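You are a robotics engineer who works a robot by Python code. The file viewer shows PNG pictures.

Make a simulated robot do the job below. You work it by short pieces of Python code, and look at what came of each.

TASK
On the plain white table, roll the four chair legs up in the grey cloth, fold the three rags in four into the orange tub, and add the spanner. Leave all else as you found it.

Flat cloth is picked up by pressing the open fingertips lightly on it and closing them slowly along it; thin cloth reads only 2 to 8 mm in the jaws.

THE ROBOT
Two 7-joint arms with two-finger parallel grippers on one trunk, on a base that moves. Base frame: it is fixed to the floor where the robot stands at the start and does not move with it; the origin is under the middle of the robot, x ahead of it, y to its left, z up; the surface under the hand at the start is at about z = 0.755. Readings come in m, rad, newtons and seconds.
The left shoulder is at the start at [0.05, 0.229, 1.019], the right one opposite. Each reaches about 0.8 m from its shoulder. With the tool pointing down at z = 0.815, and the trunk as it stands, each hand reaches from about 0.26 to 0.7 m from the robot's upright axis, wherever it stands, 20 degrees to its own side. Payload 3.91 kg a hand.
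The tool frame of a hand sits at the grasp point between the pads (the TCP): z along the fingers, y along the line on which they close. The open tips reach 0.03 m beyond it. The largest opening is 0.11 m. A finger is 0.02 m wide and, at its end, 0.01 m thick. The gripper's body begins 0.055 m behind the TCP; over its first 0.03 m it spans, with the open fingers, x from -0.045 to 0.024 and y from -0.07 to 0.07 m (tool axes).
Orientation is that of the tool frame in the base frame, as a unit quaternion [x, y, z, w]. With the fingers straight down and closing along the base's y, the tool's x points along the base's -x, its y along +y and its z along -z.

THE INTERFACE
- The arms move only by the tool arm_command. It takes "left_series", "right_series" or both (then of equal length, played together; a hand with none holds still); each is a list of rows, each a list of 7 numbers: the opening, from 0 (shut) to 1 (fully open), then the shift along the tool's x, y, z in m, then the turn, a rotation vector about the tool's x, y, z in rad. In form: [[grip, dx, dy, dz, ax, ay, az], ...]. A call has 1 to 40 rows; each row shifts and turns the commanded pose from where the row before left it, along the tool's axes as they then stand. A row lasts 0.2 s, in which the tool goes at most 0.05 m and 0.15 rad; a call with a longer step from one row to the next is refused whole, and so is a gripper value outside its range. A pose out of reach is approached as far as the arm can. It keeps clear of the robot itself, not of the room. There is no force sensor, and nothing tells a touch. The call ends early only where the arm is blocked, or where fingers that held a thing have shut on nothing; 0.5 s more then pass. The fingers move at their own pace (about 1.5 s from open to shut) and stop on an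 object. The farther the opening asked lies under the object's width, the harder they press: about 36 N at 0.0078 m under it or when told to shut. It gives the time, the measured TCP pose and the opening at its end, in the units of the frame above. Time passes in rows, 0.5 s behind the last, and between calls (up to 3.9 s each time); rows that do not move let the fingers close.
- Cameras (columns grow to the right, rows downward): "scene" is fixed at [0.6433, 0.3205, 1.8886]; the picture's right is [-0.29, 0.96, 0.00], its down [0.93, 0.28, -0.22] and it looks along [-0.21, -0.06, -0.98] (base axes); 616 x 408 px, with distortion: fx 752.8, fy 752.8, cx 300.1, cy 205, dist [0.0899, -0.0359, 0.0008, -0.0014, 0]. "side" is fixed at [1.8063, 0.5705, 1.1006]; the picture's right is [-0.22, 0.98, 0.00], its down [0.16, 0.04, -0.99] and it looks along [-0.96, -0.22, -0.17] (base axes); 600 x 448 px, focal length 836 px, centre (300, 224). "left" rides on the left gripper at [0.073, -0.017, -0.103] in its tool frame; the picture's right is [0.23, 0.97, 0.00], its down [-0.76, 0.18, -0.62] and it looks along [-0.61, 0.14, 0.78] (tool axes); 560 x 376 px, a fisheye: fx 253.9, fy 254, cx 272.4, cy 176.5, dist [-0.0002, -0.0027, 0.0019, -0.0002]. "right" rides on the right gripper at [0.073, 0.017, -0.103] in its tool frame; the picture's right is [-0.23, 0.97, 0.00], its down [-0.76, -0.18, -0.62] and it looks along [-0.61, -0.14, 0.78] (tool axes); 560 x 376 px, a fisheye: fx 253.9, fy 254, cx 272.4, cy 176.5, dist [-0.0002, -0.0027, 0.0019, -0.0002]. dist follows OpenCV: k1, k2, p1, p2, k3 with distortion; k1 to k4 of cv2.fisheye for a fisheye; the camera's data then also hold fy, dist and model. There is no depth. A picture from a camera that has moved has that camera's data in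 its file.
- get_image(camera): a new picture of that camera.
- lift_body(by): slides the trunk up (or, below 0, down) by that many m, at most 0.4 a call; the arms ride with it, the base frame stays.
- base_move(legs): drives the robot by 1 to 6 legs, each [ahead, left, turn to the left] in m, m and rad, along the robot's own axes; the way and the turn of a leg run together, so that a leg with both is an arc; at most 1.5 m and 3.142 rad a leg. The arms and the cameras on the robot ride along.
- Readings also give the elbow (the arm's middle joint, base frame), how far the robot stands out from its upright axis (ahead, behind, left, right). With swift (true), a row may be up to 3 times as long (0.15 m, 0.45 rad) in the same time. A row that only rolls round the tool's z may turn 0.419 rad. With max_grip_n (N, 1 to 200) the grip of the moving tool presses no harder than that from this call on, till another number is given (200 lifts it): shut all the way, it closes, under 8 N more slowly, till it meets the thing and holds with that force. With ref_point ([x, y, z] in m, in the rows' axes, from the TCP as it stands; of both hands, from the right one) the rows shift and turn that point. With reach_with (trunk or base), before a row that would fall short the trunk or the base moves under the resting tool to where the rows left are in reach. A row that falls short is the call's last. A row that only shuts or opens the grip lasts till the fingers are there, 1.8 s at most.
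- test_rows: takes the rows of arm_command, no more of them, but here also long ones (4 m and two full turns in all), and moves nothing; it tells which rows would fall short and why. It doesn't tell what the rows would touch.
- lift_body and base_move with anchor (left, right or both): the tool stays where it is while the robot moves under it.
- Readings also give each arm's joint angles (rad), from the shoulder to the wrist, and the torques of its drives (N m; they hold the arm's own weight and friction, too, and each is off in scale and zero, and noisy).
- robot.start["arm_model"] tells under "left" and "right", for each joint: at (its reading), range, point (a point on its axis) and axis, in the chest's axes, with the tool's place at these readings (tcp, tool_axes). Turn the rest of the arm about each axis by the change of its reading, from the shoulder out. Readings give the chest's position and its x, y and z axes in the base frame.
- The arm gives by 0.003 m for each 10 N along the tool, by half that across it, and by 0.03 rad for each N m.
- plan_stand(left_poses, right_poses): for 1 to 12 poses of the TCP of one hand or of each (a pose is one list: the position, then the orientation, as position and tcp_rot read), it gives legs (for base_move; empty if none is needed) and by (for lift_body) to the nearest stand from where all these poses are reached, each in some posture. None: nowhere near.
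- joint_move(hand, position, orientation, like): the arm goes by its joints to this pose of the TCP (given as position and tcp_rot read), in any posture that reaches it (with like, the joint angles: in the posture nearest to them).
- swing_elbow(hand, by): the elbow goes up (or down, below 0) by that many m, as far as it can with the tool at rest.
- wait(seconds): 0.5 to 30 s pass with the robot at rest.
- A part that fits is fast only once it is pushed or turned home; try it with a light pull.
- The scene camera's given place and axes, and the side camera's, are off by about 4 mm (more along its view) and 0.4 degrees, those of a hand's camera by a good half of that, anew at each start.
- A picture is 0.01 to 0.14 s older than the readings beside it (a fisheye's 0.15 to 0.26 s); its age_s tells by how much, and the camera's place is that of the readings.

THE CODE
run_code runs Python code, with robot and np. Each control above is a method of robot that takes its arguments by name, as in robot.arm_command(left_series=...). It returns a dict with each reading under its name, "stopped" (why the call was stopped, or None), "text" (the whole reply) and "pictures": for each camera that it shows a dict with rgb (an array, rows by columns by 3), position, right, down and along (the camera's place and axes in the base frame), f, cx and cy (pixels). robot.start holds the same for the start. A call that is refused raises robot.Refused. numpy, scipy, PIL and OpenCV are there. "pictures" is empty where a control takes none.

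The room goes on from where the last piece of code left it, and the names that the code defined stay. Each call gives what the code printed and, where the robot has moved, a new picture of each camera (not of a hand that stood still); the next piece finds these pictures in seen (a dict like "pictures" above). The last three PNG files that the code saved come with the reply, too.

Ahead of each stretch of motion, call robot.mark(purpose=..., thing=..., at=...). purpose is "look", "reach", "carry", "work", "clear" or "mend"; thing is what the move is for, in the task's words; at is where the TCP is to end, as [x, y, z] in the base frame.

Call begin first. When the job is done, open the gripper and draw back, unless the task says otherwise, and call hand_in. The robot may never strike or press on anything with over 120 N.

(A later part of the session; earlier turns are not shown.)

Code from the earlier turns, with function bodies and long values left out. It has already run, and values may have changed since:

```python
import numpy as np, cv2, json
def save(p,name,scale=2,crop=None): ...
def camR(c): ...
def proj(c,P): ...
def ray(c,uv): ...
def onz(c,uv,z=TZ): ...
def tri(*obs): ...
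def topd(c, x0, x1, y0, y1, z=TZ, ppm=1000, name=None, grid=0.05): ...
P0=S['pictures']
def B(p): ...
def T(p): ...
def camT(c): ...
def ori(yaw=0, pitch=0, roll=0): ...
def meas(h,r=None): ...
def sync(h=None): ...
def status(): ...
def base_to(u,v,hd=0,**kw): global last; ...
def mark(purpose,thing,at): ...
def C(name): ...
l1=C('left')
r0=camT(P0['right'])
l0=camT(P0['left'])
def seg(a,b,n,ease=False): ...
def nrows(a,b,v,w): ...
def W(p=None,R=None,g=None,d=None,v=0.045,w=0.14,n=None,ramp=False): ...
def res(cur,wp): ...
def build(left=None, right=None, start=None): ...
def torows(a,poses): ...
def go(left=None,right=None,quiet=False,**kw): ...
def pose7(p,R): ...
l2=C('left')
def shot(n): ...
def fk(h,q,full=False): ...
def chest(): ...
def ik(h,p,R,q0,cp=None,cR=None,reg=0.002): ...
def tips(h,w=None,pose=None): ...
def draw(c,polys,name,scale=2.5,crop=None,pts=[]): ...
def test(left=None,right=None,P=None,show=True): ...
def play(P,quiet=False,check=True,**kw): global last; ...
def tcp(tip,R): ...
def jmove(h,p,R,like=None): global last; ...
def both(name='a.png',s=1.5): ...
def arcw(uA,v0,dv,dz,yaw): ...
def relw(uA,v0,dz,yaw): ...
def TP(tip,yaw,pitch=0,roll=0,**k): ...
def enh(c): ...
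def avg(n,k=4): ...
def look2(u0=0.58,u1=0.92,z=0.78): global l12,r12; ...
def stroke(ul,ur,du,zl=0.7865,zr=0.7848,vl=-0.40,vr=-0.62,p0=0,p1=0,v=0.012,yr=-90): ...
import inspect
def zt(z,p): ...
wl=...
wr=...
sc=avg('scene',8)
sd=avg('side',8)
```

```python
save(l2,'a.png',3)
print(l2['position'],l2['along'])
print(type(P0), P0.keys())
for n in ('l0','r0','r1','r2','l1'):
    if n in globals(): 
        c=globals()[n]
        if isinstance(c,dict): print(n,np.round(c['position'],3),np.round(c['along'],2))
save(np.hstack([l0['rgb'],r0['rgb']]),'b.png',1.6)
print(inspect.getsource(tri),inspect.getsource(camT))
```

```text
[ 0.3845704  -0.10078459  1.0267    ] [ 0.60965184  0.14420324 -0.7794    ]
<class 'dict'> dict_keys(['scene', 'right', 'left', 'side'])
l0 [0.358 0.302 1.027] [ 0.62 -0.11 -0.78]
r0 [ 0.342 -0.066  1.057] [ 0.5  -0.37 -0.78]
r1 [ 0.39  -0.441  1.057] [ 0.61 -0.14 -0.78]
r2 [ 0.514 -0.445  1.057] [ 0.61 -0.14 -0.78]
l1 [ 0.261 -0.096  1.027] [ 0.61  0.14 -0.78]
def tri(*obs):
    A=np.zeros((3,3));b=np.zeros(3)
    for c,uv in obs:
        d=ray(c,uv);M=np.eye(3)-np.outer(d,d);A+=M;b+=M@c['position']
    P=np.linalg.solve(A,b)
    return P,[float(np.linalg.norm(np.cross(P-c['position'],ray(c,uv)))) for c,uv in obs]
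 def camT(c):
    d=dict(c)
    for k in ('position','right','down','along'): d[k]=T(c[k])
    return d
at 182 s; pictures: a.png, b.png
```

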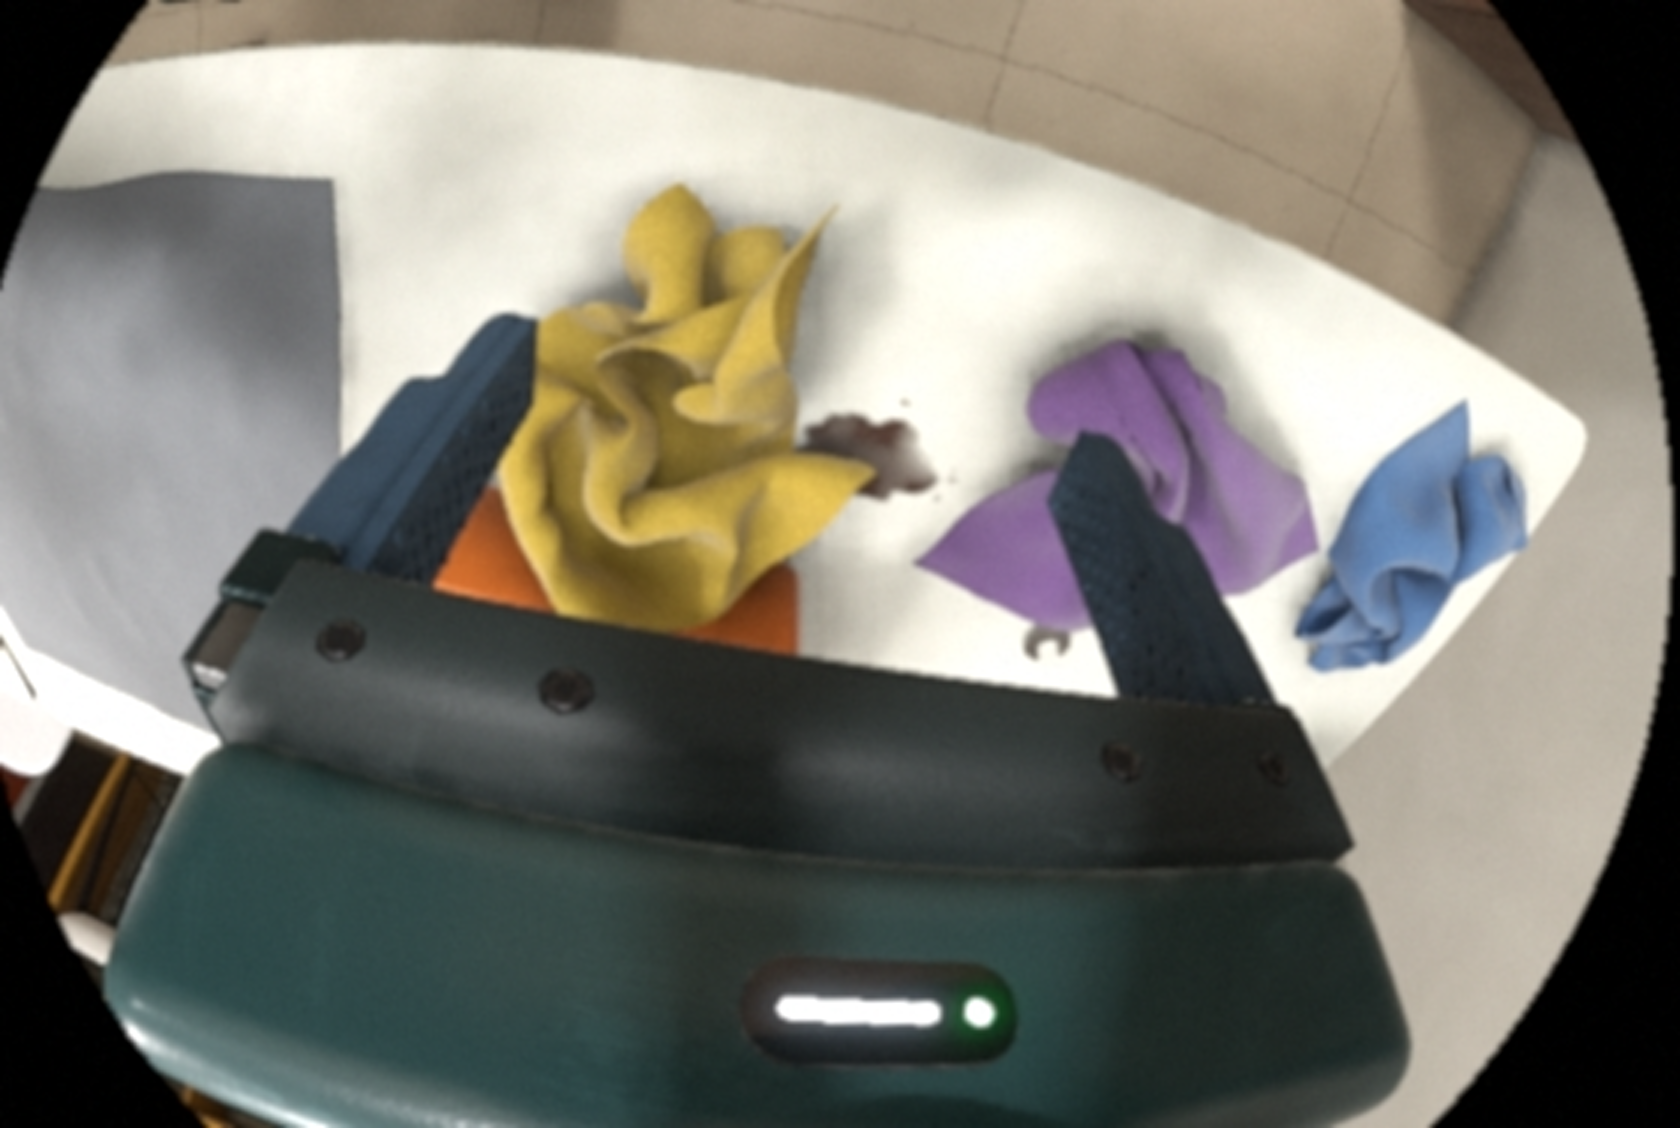

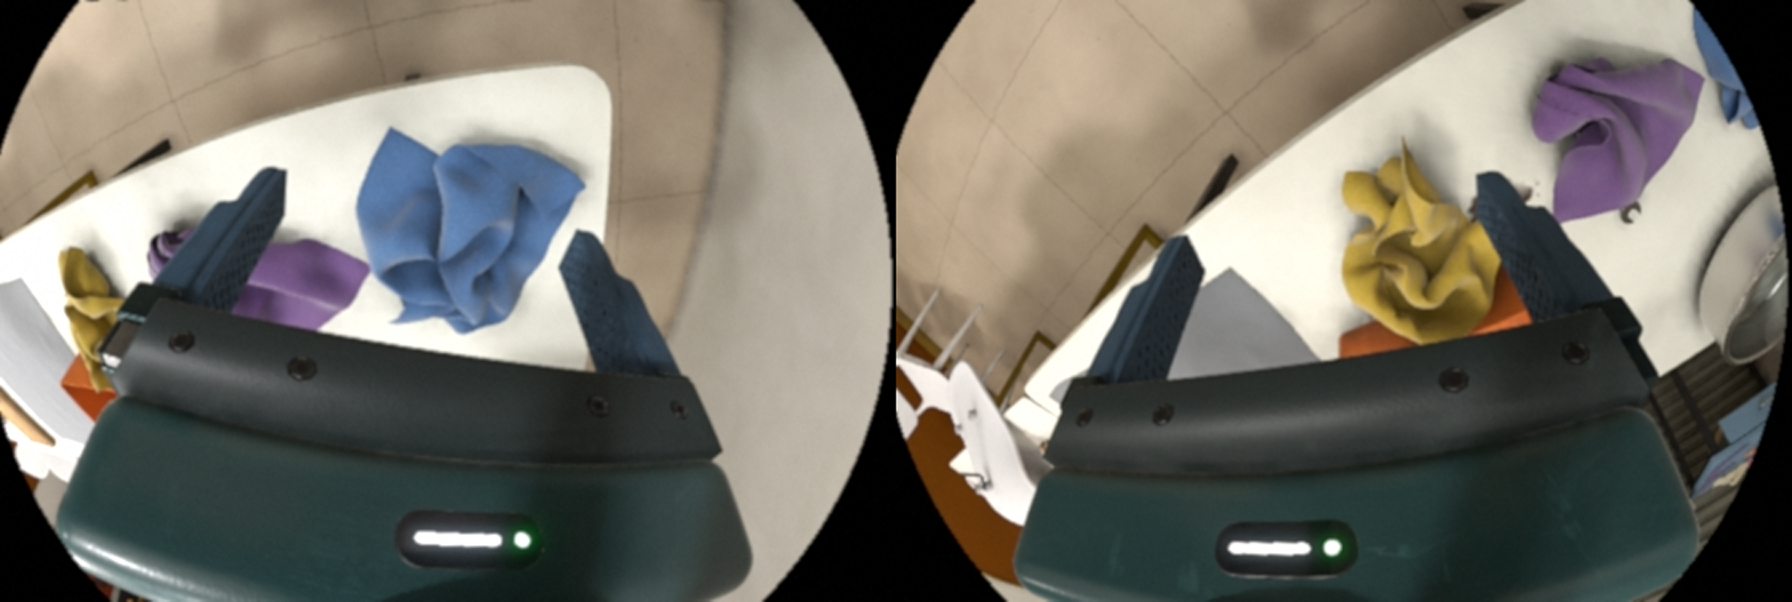

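```python
def px(x,y,s,o=(0,0)): return (o[0]+(x+.5)/s-.5,o[1]+(y+.5)/s-.5)
oa=(110,175); ob=(250,150); oc=(240,240)
print('Y2',tri((sc,px(752,522,6,oa)),(l2,px(877,470,3))))
print('Y3',tri((sc,px(550,132,6,oa)),(l2,px(837,205,3)),(r0,px(1402-896,138,1.6))))
print('Y4',tri((sc,px(350,203,6,oa)),(l2,px(681,183,3))))
print('Y1', [onz(sc,px(295,797,6,oa),z).round(3) for z in (0.81,0.83,0.85)])
print('P1',tri((sc,px(77,880,6,ob)),(l2,px(917,563,3)),(sd,px(160,388,6,oc))))
print('P2',tri((sc,px(922,567,6,ob)),(l2,px(1318,550,3)),(sd,px(892,311,6,oc)),(l0,px(371,267,1.6))))
print('B1',tri((sc,px(1017,122,6,ob)),(l2,px(1466,400,3)),(l0,px(391,127,1.6))))
print('B2fold',tri((sc,px(1567,278,6,ob)),(l0,px(585,186,1.6))))
print('B3',tri((sc,px(1190,853,6,ob)),(l0,px(462,334,1.6))))
print('B4',tri((sc,px(978,712,6,ob)),(l0,px(390,323,1.6))))
save(l1,'a.png',3,(100,30,560,260)); save(l0,'b.png',6,(200,60,390,220)); save(r0,'c.png',6,(260,20,530,230))
for c in [(168,307),(230,305),(84,308)]: print(onz(sc,c,0.83))
```

```text
Y2 (array([ 0.54552213, -0.03775293,  0.77566783]), [0.0005635216888243437, 0.0005647401040925176])
Y3 (array([ 0.44330236, -0.07865634,  0.78461723]), [0.0006967094881309693, 0.001056456340144267, 0.0005098209491900572])
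Y4 (array([ 0.45091288, -0.13213373,  0.76424463]), [0.00021503497118591035, 0.00021793318260179888])
Y1 [array([ 0.604, -0.148,  0.81 ]), array([ 0.606, -0.144,  0.83 ]), array([ 0.608, -0.141,  0.85 ])]
P1 (array([ 0.60197356, -0.0017153 ,  0.75506097]), [0.0031604252310592704, 0.0033811209009790536, 0.0027701374475180168])
P2 (array([0.54647428, 0.21711053, 0.7548384 ]), [0.0034456110970234313, 0.004435647016770208, 0.0053583502790178475, 0.0028610388325241883])
B1 (array([0.43303682, 0.25862559, 0.75968299]), [0.0016832810045566196, 0.0023664373056104843, 0.0010930623429316114])
B2fold (array([0.49060197, 0.38676091, 0.77475772]), [6.0579222770656824e-05, 6.196577455414991e-05])
B3 (array([0.62413602, 0.27576899, 0.76915978]), [0.003904843707345846, 0.003904888712343209])
B4 (array([0.58520018, 0.22297599, 0.78495676]), [0.0004779738793454436, 0.0004784523356747095])
[ 0.60686057 -0.13129734  0.83      ]
[ 0.61378462 -0.04553887  0.83      ]
[ 0.59499082 -0.24612731  0.83      ]
at 182 s; pictures: a.png, b.png, c.png
```

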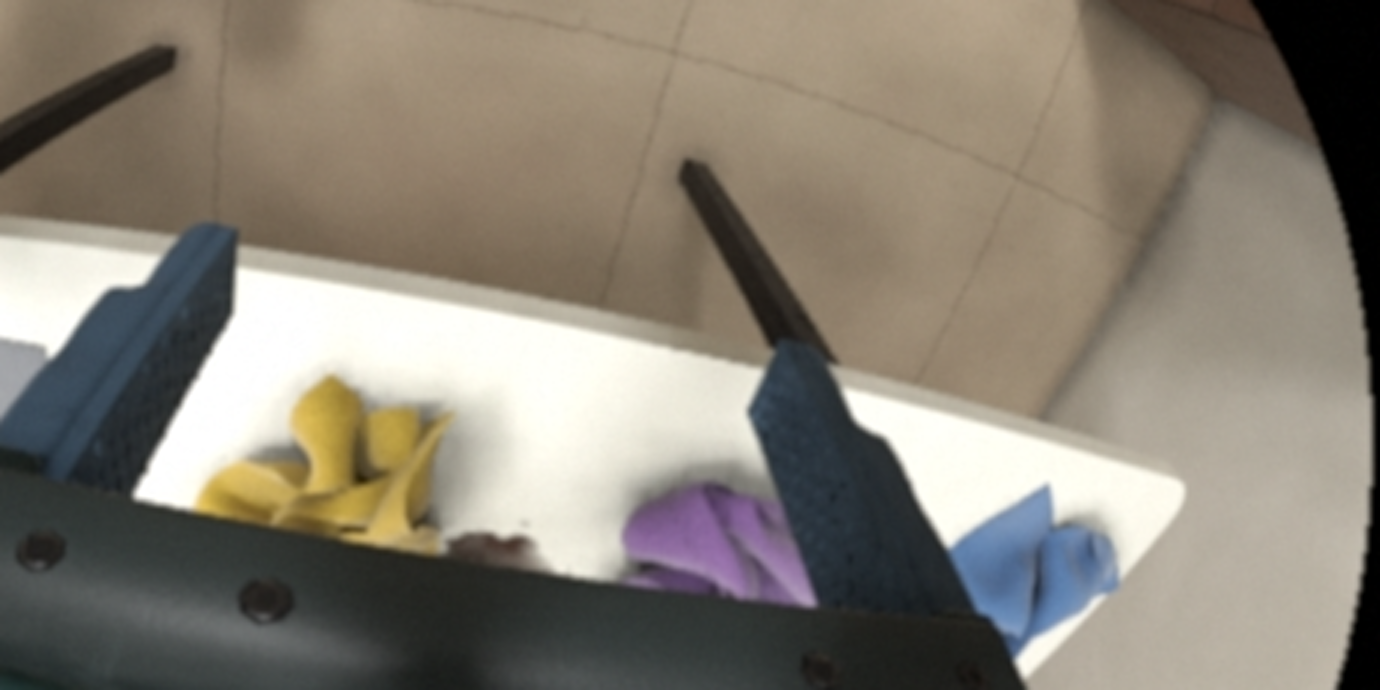

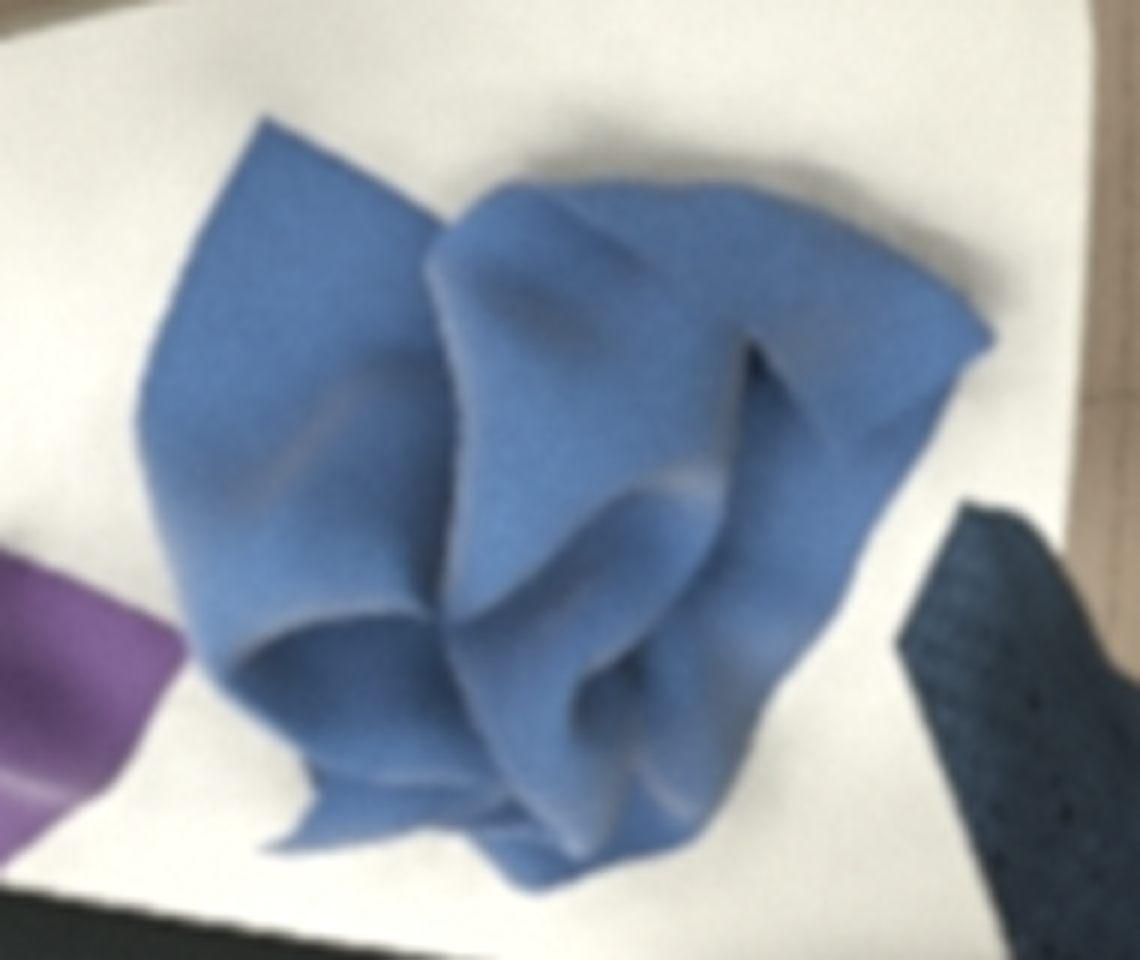

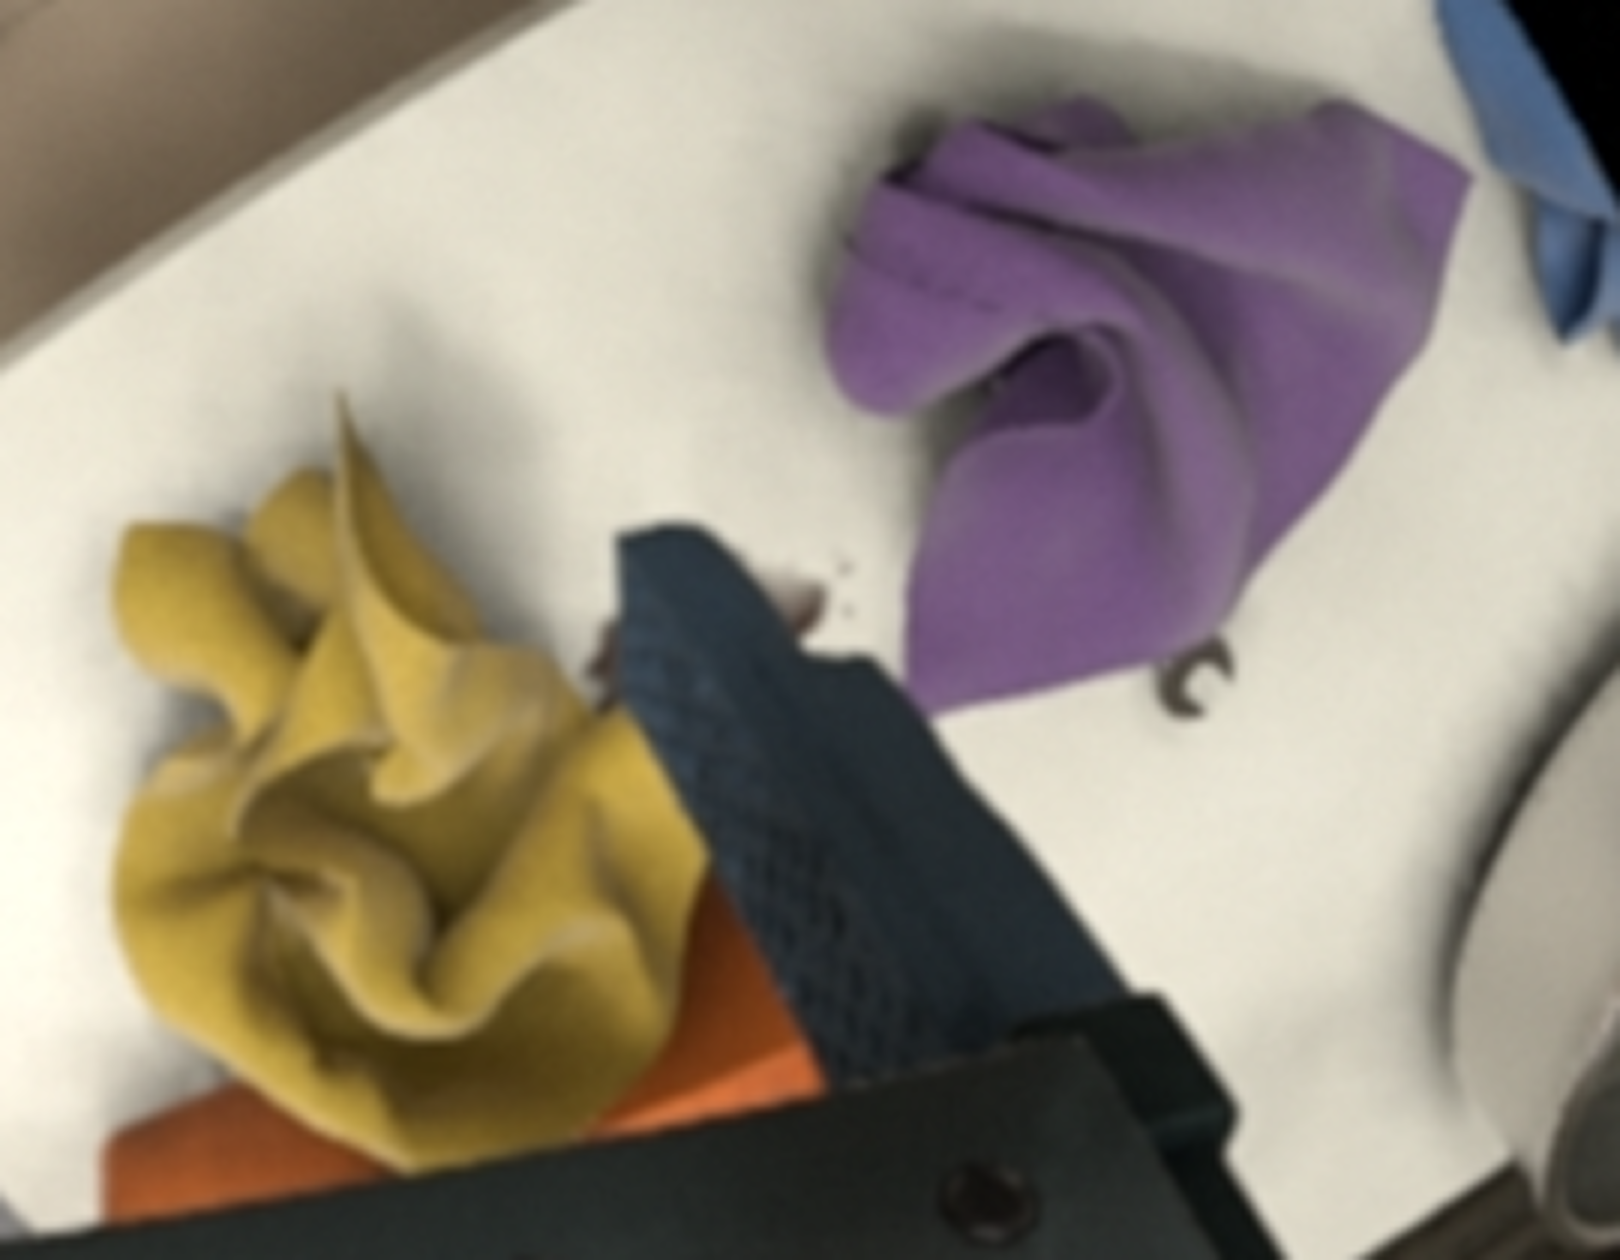

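```python
wl=[TP([0.62,-0.30,0.91],-50,15,g=0.45),TP([0.46,-0.12,0.89],-8,25),TP([0.435,-0.08,0.84],0,25,v=0.03)]
wr=[TP([0.68,-0.65,0.90],-90,5,g=0.45),TP([0.58,-0.62,0.92],-90,0),TP([0.56,-0.61,0.92],-90,0)]
test(wl,wr)
test(wl+[TP([0.46,-0.08,0.775],0,25),TP([0.47,-0.16,0.95],-20,15),TP([0.52,-0.36,1.10],-90,0,-25)])
for h in ('left','right'):
    print(h,[ (np.round(j['range'],2).tolist()) for j in (robot.start['arm_model'][h]['joints'] if isinstance(robot.start['arm_model'][h],dict) and 'joints' in robot.start['arm_model'][h] else [])])
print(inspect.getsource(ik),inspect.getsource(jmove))
```

```text
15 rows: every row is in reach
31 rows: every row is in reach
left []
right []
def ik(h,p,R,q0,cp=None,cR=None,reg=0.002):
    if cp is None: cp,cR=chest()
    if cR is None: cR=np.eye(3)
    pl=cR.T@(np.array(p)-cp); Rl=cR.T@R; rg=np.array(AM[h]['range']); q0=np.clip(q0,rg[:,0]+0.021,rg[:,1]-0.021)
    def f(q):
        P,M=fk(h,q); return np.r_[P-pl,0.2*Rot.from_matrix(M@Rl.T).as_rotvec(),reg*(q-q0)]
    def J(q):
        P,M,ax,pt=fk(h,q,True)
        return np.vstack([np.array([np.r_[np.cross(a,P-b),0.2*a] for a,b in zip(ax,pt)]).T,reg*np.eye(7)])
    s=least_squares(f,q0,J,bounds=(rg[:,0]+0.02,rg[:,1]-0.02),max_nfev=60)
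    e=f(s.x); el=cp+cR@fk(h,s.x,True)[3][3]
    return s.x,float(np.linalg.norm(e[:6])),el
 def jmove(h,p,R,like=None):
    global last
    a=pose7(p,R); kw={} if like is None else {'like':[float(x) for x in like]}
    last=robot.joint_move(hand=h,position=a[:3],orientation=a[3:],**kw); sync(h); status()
at 182 s; pictures: scene, side
```

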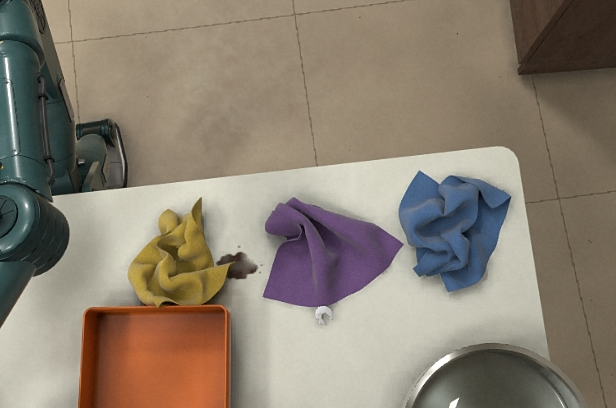

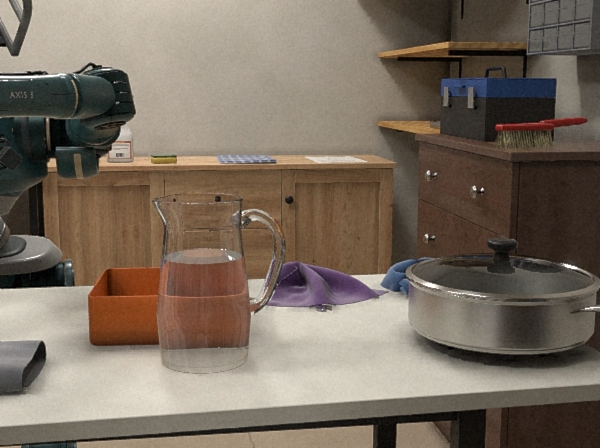

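```python
mark('reach','yellow rag',[0.425,-0.08,0.867])
go(wl,wr)
l=avg('left',3); draw(l,tips('left'),'a.png',3,pts=[[0.4433,-0.0787,0.7846]])
save(l,'b.png',6,(180,20,380,220))
```

```text
t 185.9 stopped None robotT [ 0.182 -0.519] hd -0.1 chest z 1.0169 out [0.43, 0.3, 0.54, 0.44]
left [ 0.4232 -0.0805  0.8666] cmd-meas [-0.8  0.5  0.6] rot err 0.006 w 0.0491 z [ 0.43 -0.   -0.9 ] y [0. 1. 0.] q [ 2.2   2.31 -1.78  2.48  1.44 -1.62  0.17] elb [ 0.08 -0.05  0.9 ]
right [ 0.5597 -0.6095  0.95  ] cmd-meas [ 0.3 -0.5  0. ] rot err 0.005 w 0.0493 z [ 0. -0. -1.] y [ 1. -0.  0.] q [ 2.01  0.57 -1.66  1.94 -1.18  1.58 -0.21] elb [ 0.48 -0.9   1.13]
at 186 s; pictures: scene, right, left, side, a.png, b.png
```

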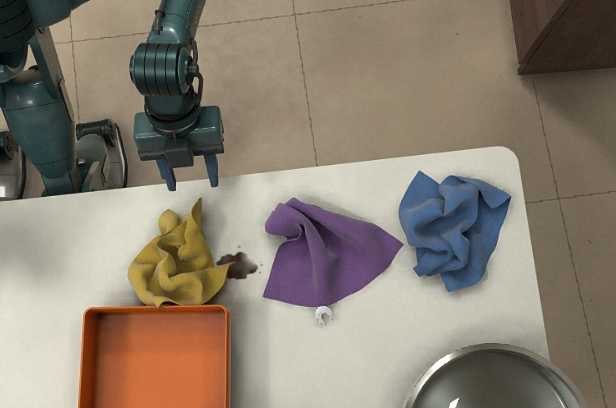

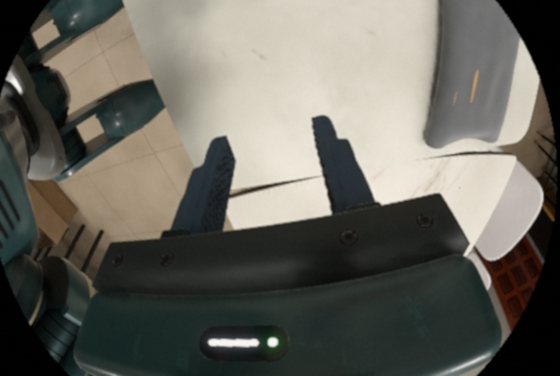

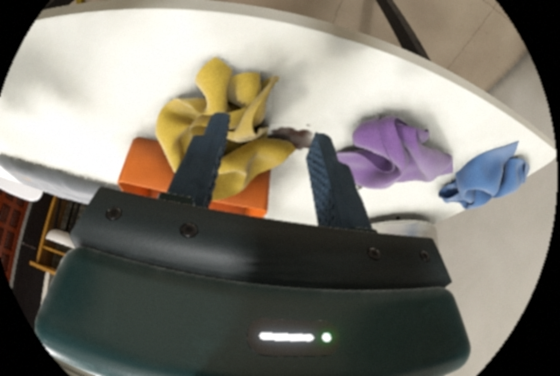

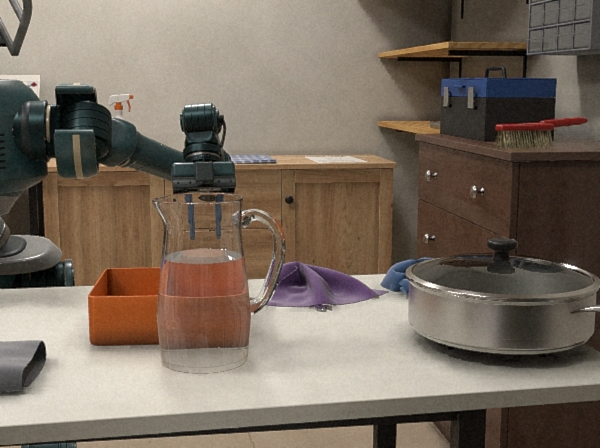

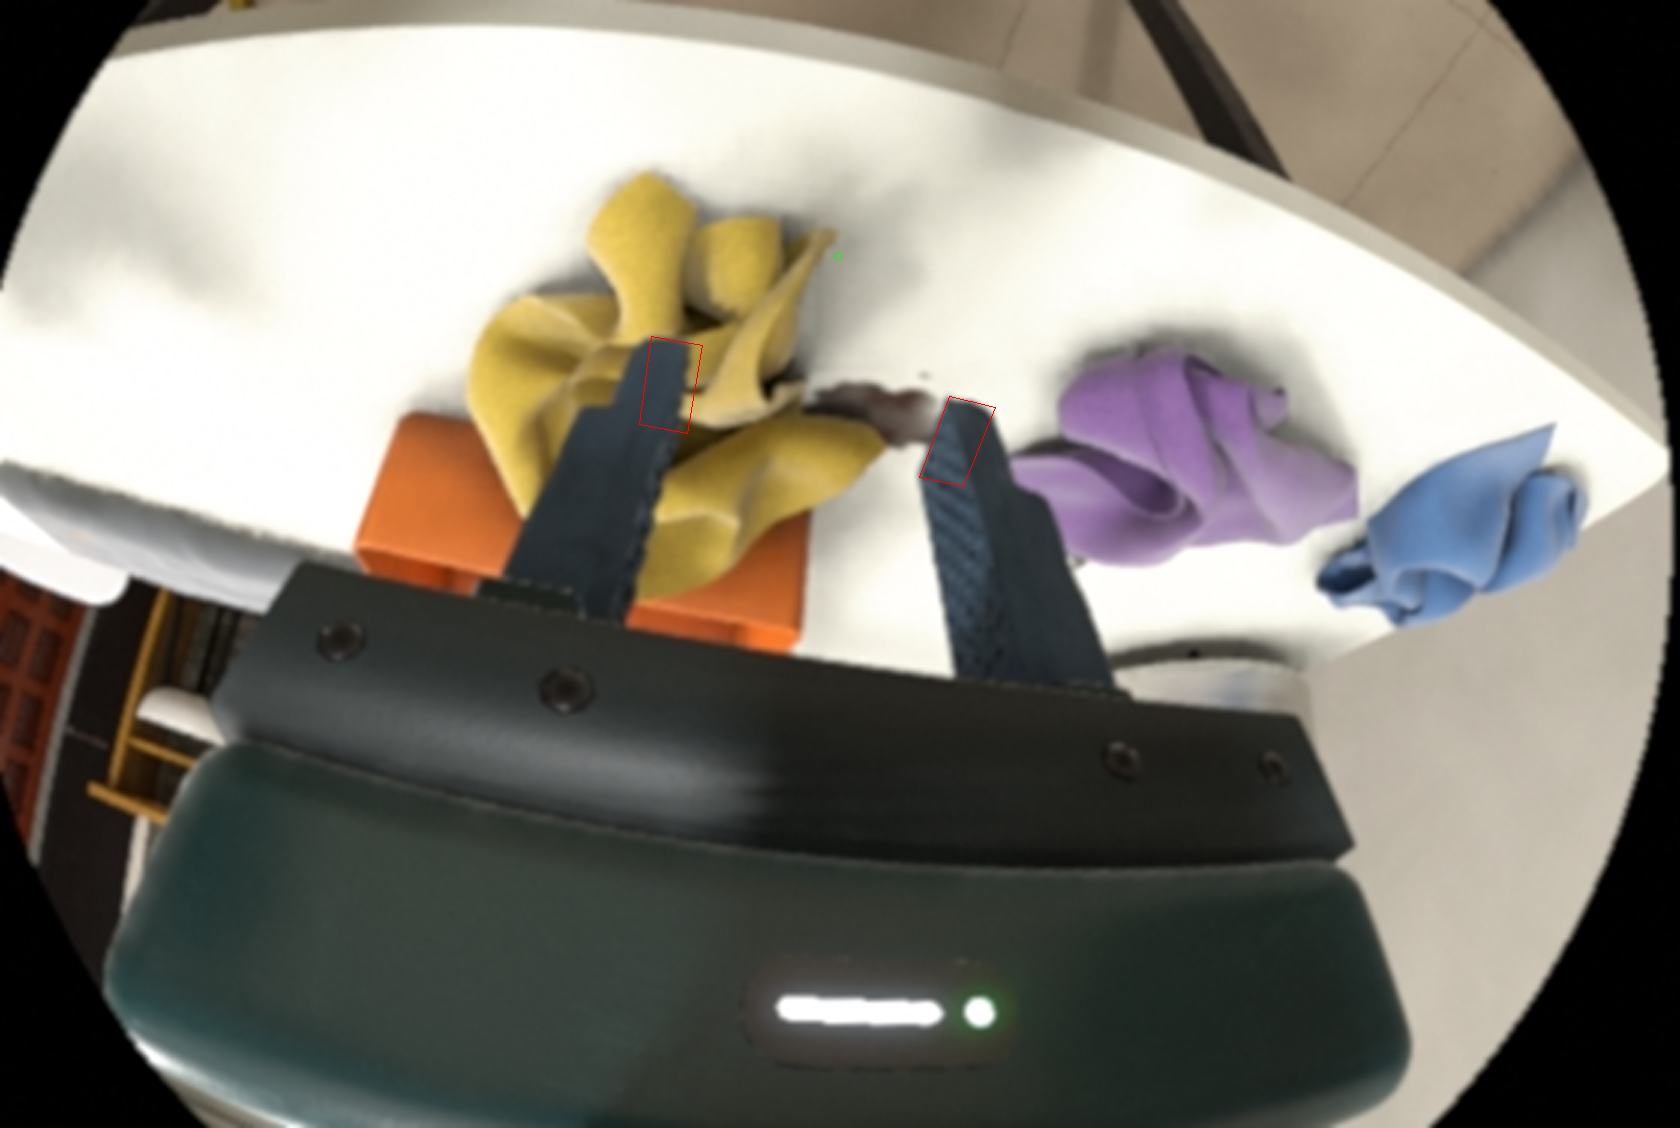

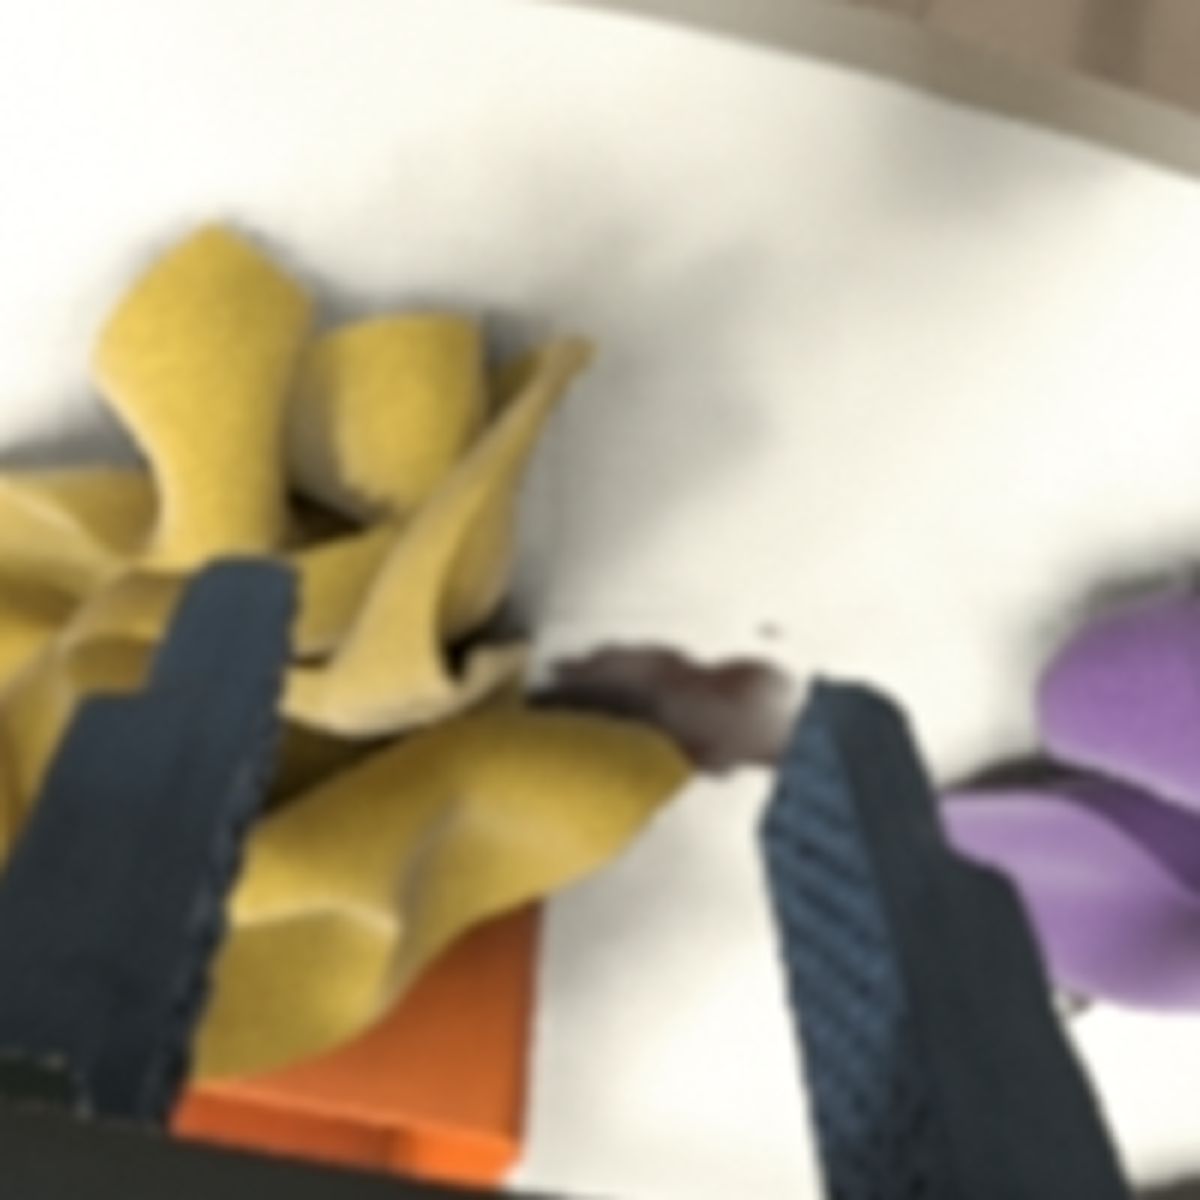

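```python
lY=l
print(tri((sc,px(550,132,6,oa)),(l2,px(837,205,3)),(r0,px(340,390,6,(260,20))),(l,px(590,345,6,(180,20)))))
# edge points along the scene rays drawn in the hand picture
pts=[];polys=[]
for q in [(550,132),(520,172),(490,220),(500,262),(550,200),(553,270)]:
    seg_=[onz(sc,px(*q,6,oa),z) for z in np.arange(0.755,0.836,0.01)]
    pts+=seg_; print(q,np.round(seg_[3],3))
draw(l,[],'a.png',7,(210,50,330,170),pts=pts)
draw(r0,[],'b.png',7,(270,60,380,170),pts=pts)
```

```text
(array([ 0.44318618, -0.07893518,  0.77846622]), [0.001568961933763991, 0.0013782937092844407, 0.0019968092038274935, 0.0021970170463695045])
(550, 132) [ 0.443 -0.078  0.785]
(520, 172) [ 0.453 -0.086  0.785]
(490, 220) [ 0.464 -0.095  0.785]
(500, 262) [ 0.475 -0.093  0.785]
(550, 200) [ 0.461 -0.079  0.785]
(553, 270) [ 0.478 -0.08   0.785]
at 186 s; pictures: a.png, b.png
```

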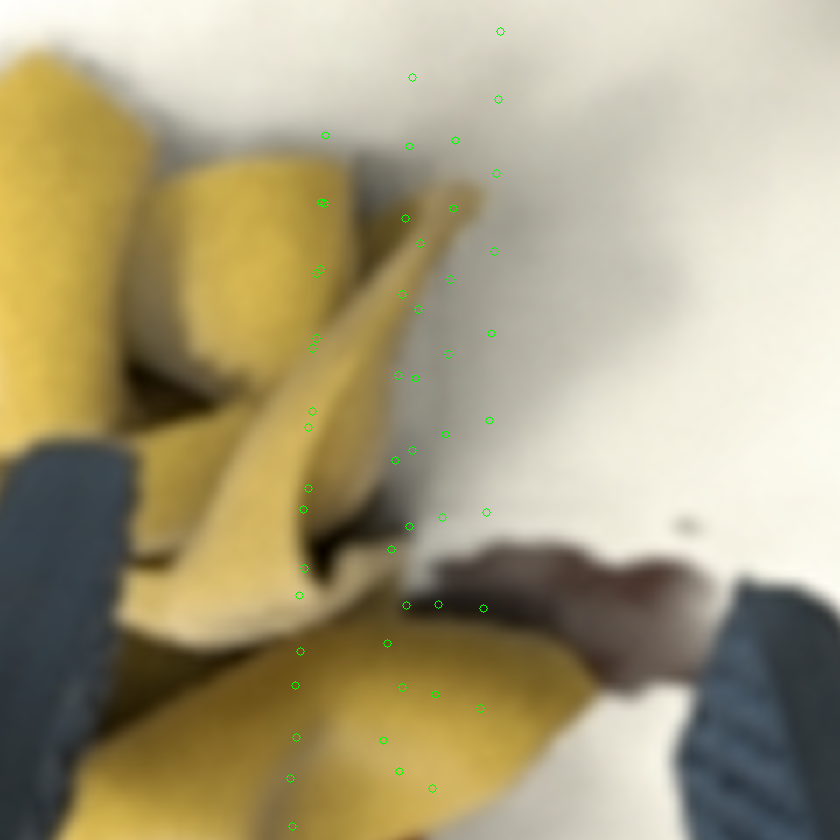

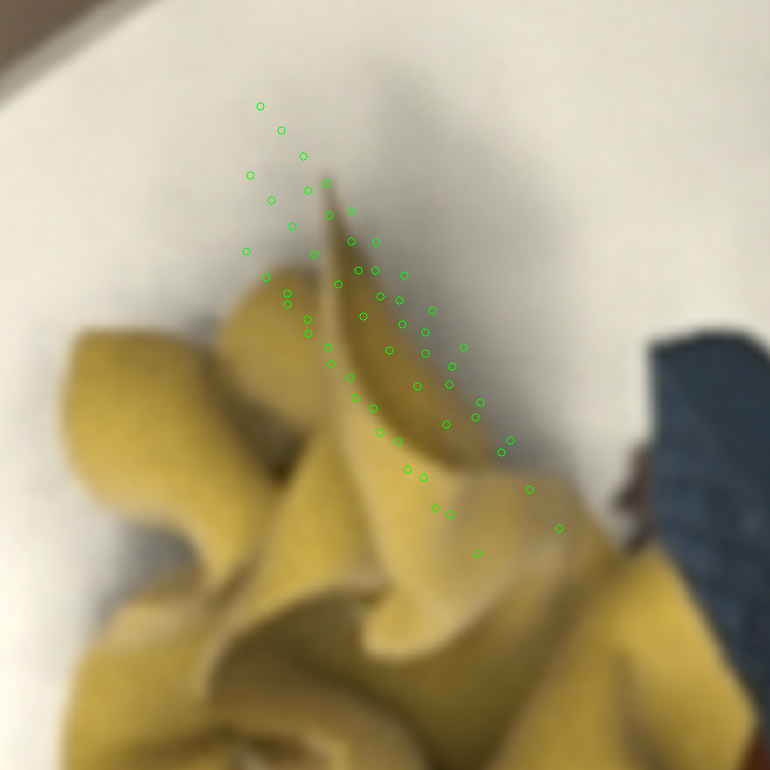

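```python
mark('reach','yellow rag',[0.448,-0.083,0.794])
go([TP([0.448,-0.083,0.795],-12,25,g=0.27,v=0.02),TP([0.461,-0.0855,0.767],-14,25,v=0.012)],quiet=True)
l=shot('left'); save(l,'a.png',6,(180,20,380,220))
go([W(g=0,n=1)])
l=shot('left'); save(l,'b.png',6,(180,20,380,220))
```

```text
t 188.5 stopped None robotT [ 0.182 -0.519] hd -0.1 chest z 1.0165 out [0.43, 0.3, 0.54, 0.44]
left [ 0.4487 -0.0857  0.7938] cmd-meas [-0.4  0.2  0.4] rot err 0.003 w 0.0022 z [ 0.42  0.   -0.91] y [0.22 0.97 0.1 ] q [ 2.14  2.29 -2.1   2.43  1.18 -1.37 -0.04] elb [ 0.08 -0.05  0.91]
right [ 0.5596 -0.6095  0.9496] cmd-meas [ 0.4 -0.5  0.4] rot err 0.004 w 0.0493 z [ 0. -0. -1.] y [ 1. -0.  0.] q [ 2.01  0.57 -1.66  1.94 -1.18  1.58 -0.21] elb [ 0.48 -0.9   1.13]
at 189 s; pictures: scene, left, side, a.png, b.png
```

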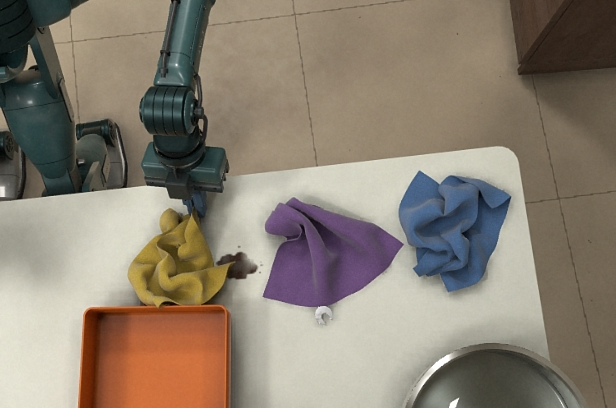

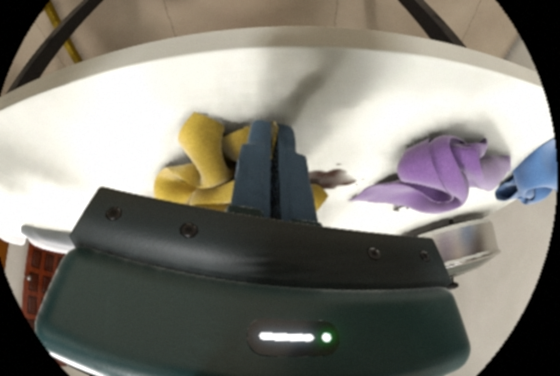

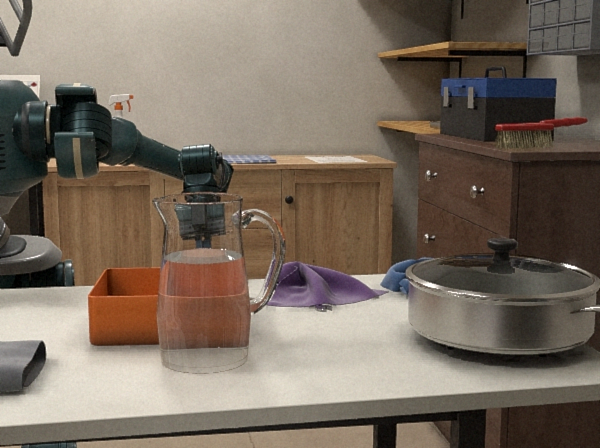

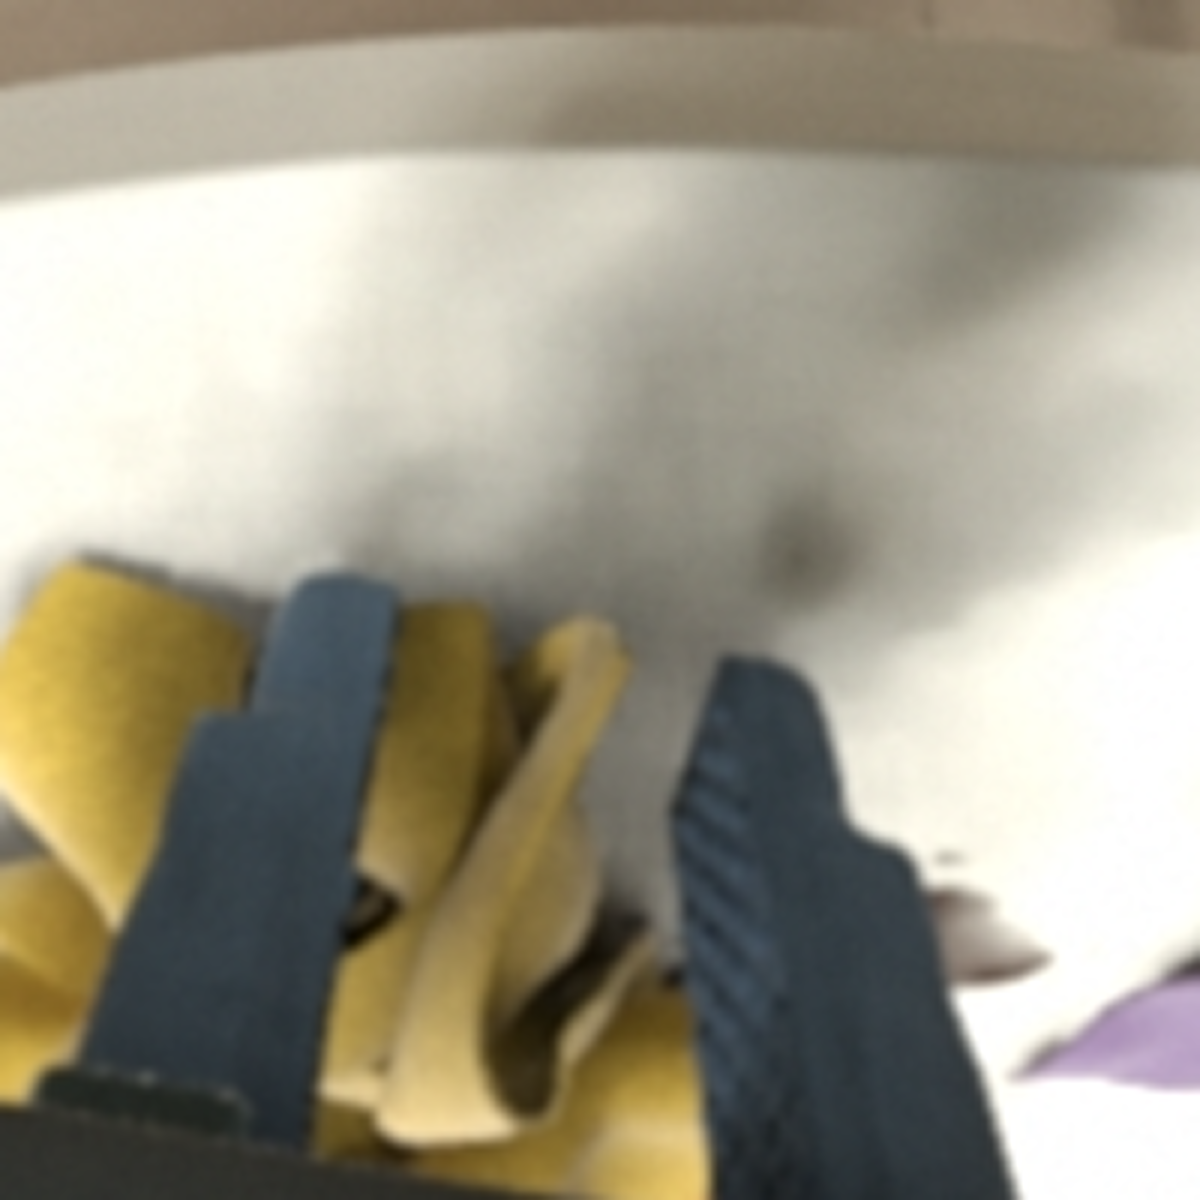

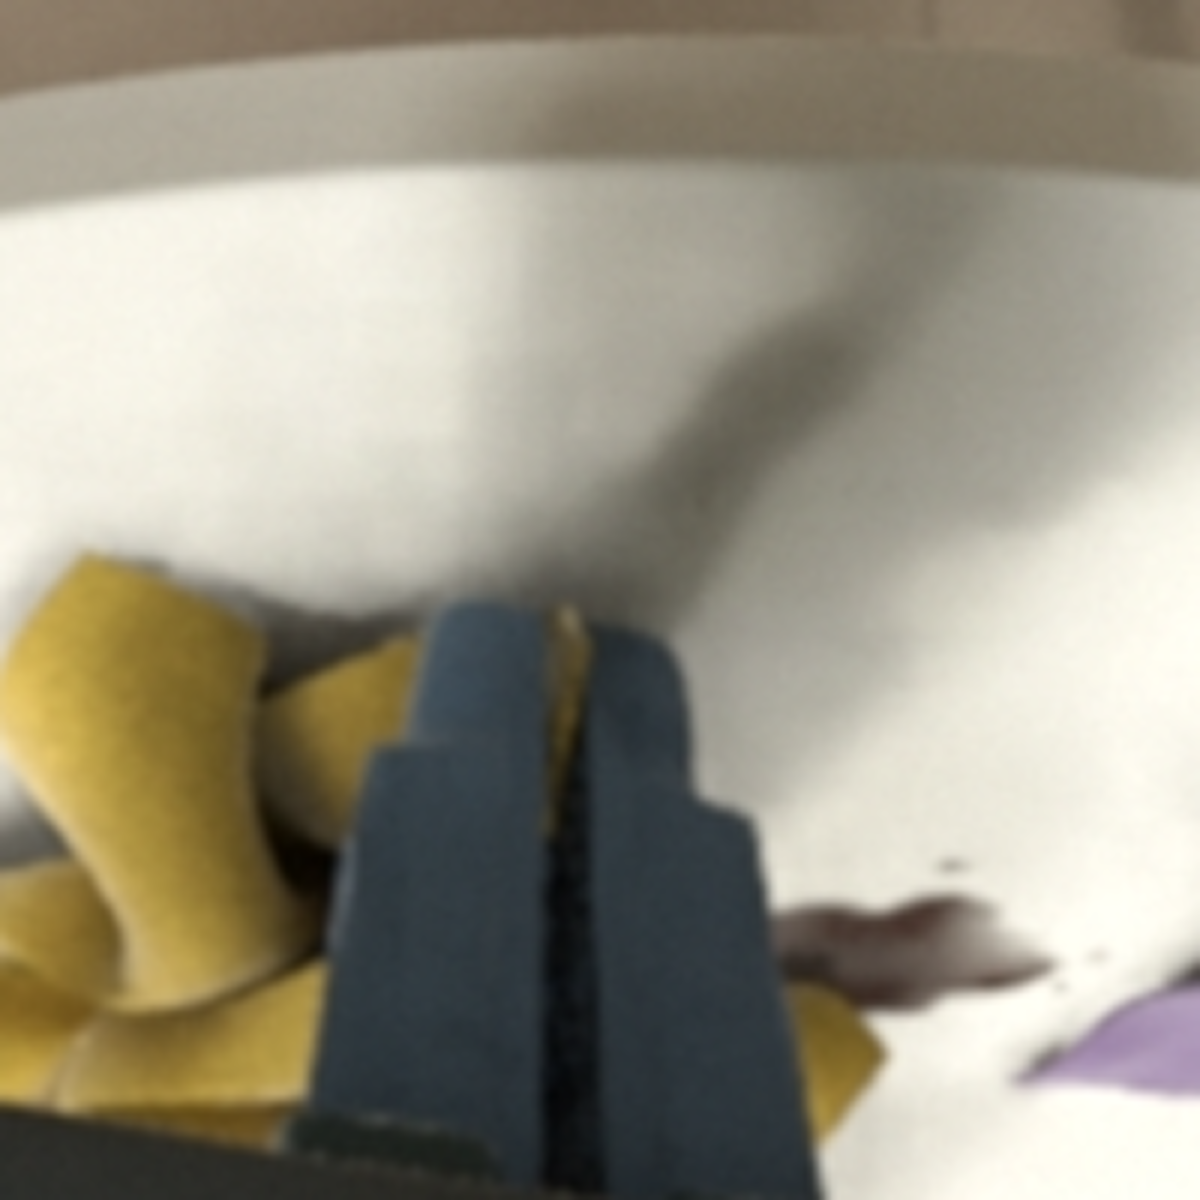

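```python
mark('carry','yellow rag',[0.53,-0.35,1.14])
go([TP([0.46,-0.115,0.86],-20,20,v=0.03),TP([0.49,-0.20,1.02],-50,8,5,v=0.04),TP([0.53,-0.345,1.11],-90,0,10,v=0.04)])
sd=avg('side',4); save(sd,'a.png',4,(0,60,200,360))
l,r=both('b.png',1.6)
```

```text
t 192.0 stopped None robotT [ 0.182 -0.519] hd -0.1 chest z 1.0165 out [0.43, 0.3, 0.45, 0.44]
left [ 0.5313 -0.3506  1.1399] cmd-meas [-1.3  0.4 -0.4] rot err 0.005 w 0.0022 z [ 0.    0.17 -0.99] y [1. 0. 0.] q [ 2.56  0.58 -1.82  1.66  2.33 -1.97 -0.52] elb [ 0.38 -0.14  1.24]
right [ 0.5594 -0.6093  0.9497] cmd-meas [ 0.6 -0.7  0.3] rot err 0.004 w 0.0493 z [ 0. -0. -1.] y [ 1. -0.  0.] q [ 2.01  0.57 -1.66  1.94 -1.18  1.58 -0.21] elb [ 0.48 -0.9   1.13]
at 193 s; pictures: scene, left, side, a.png, b.png
```

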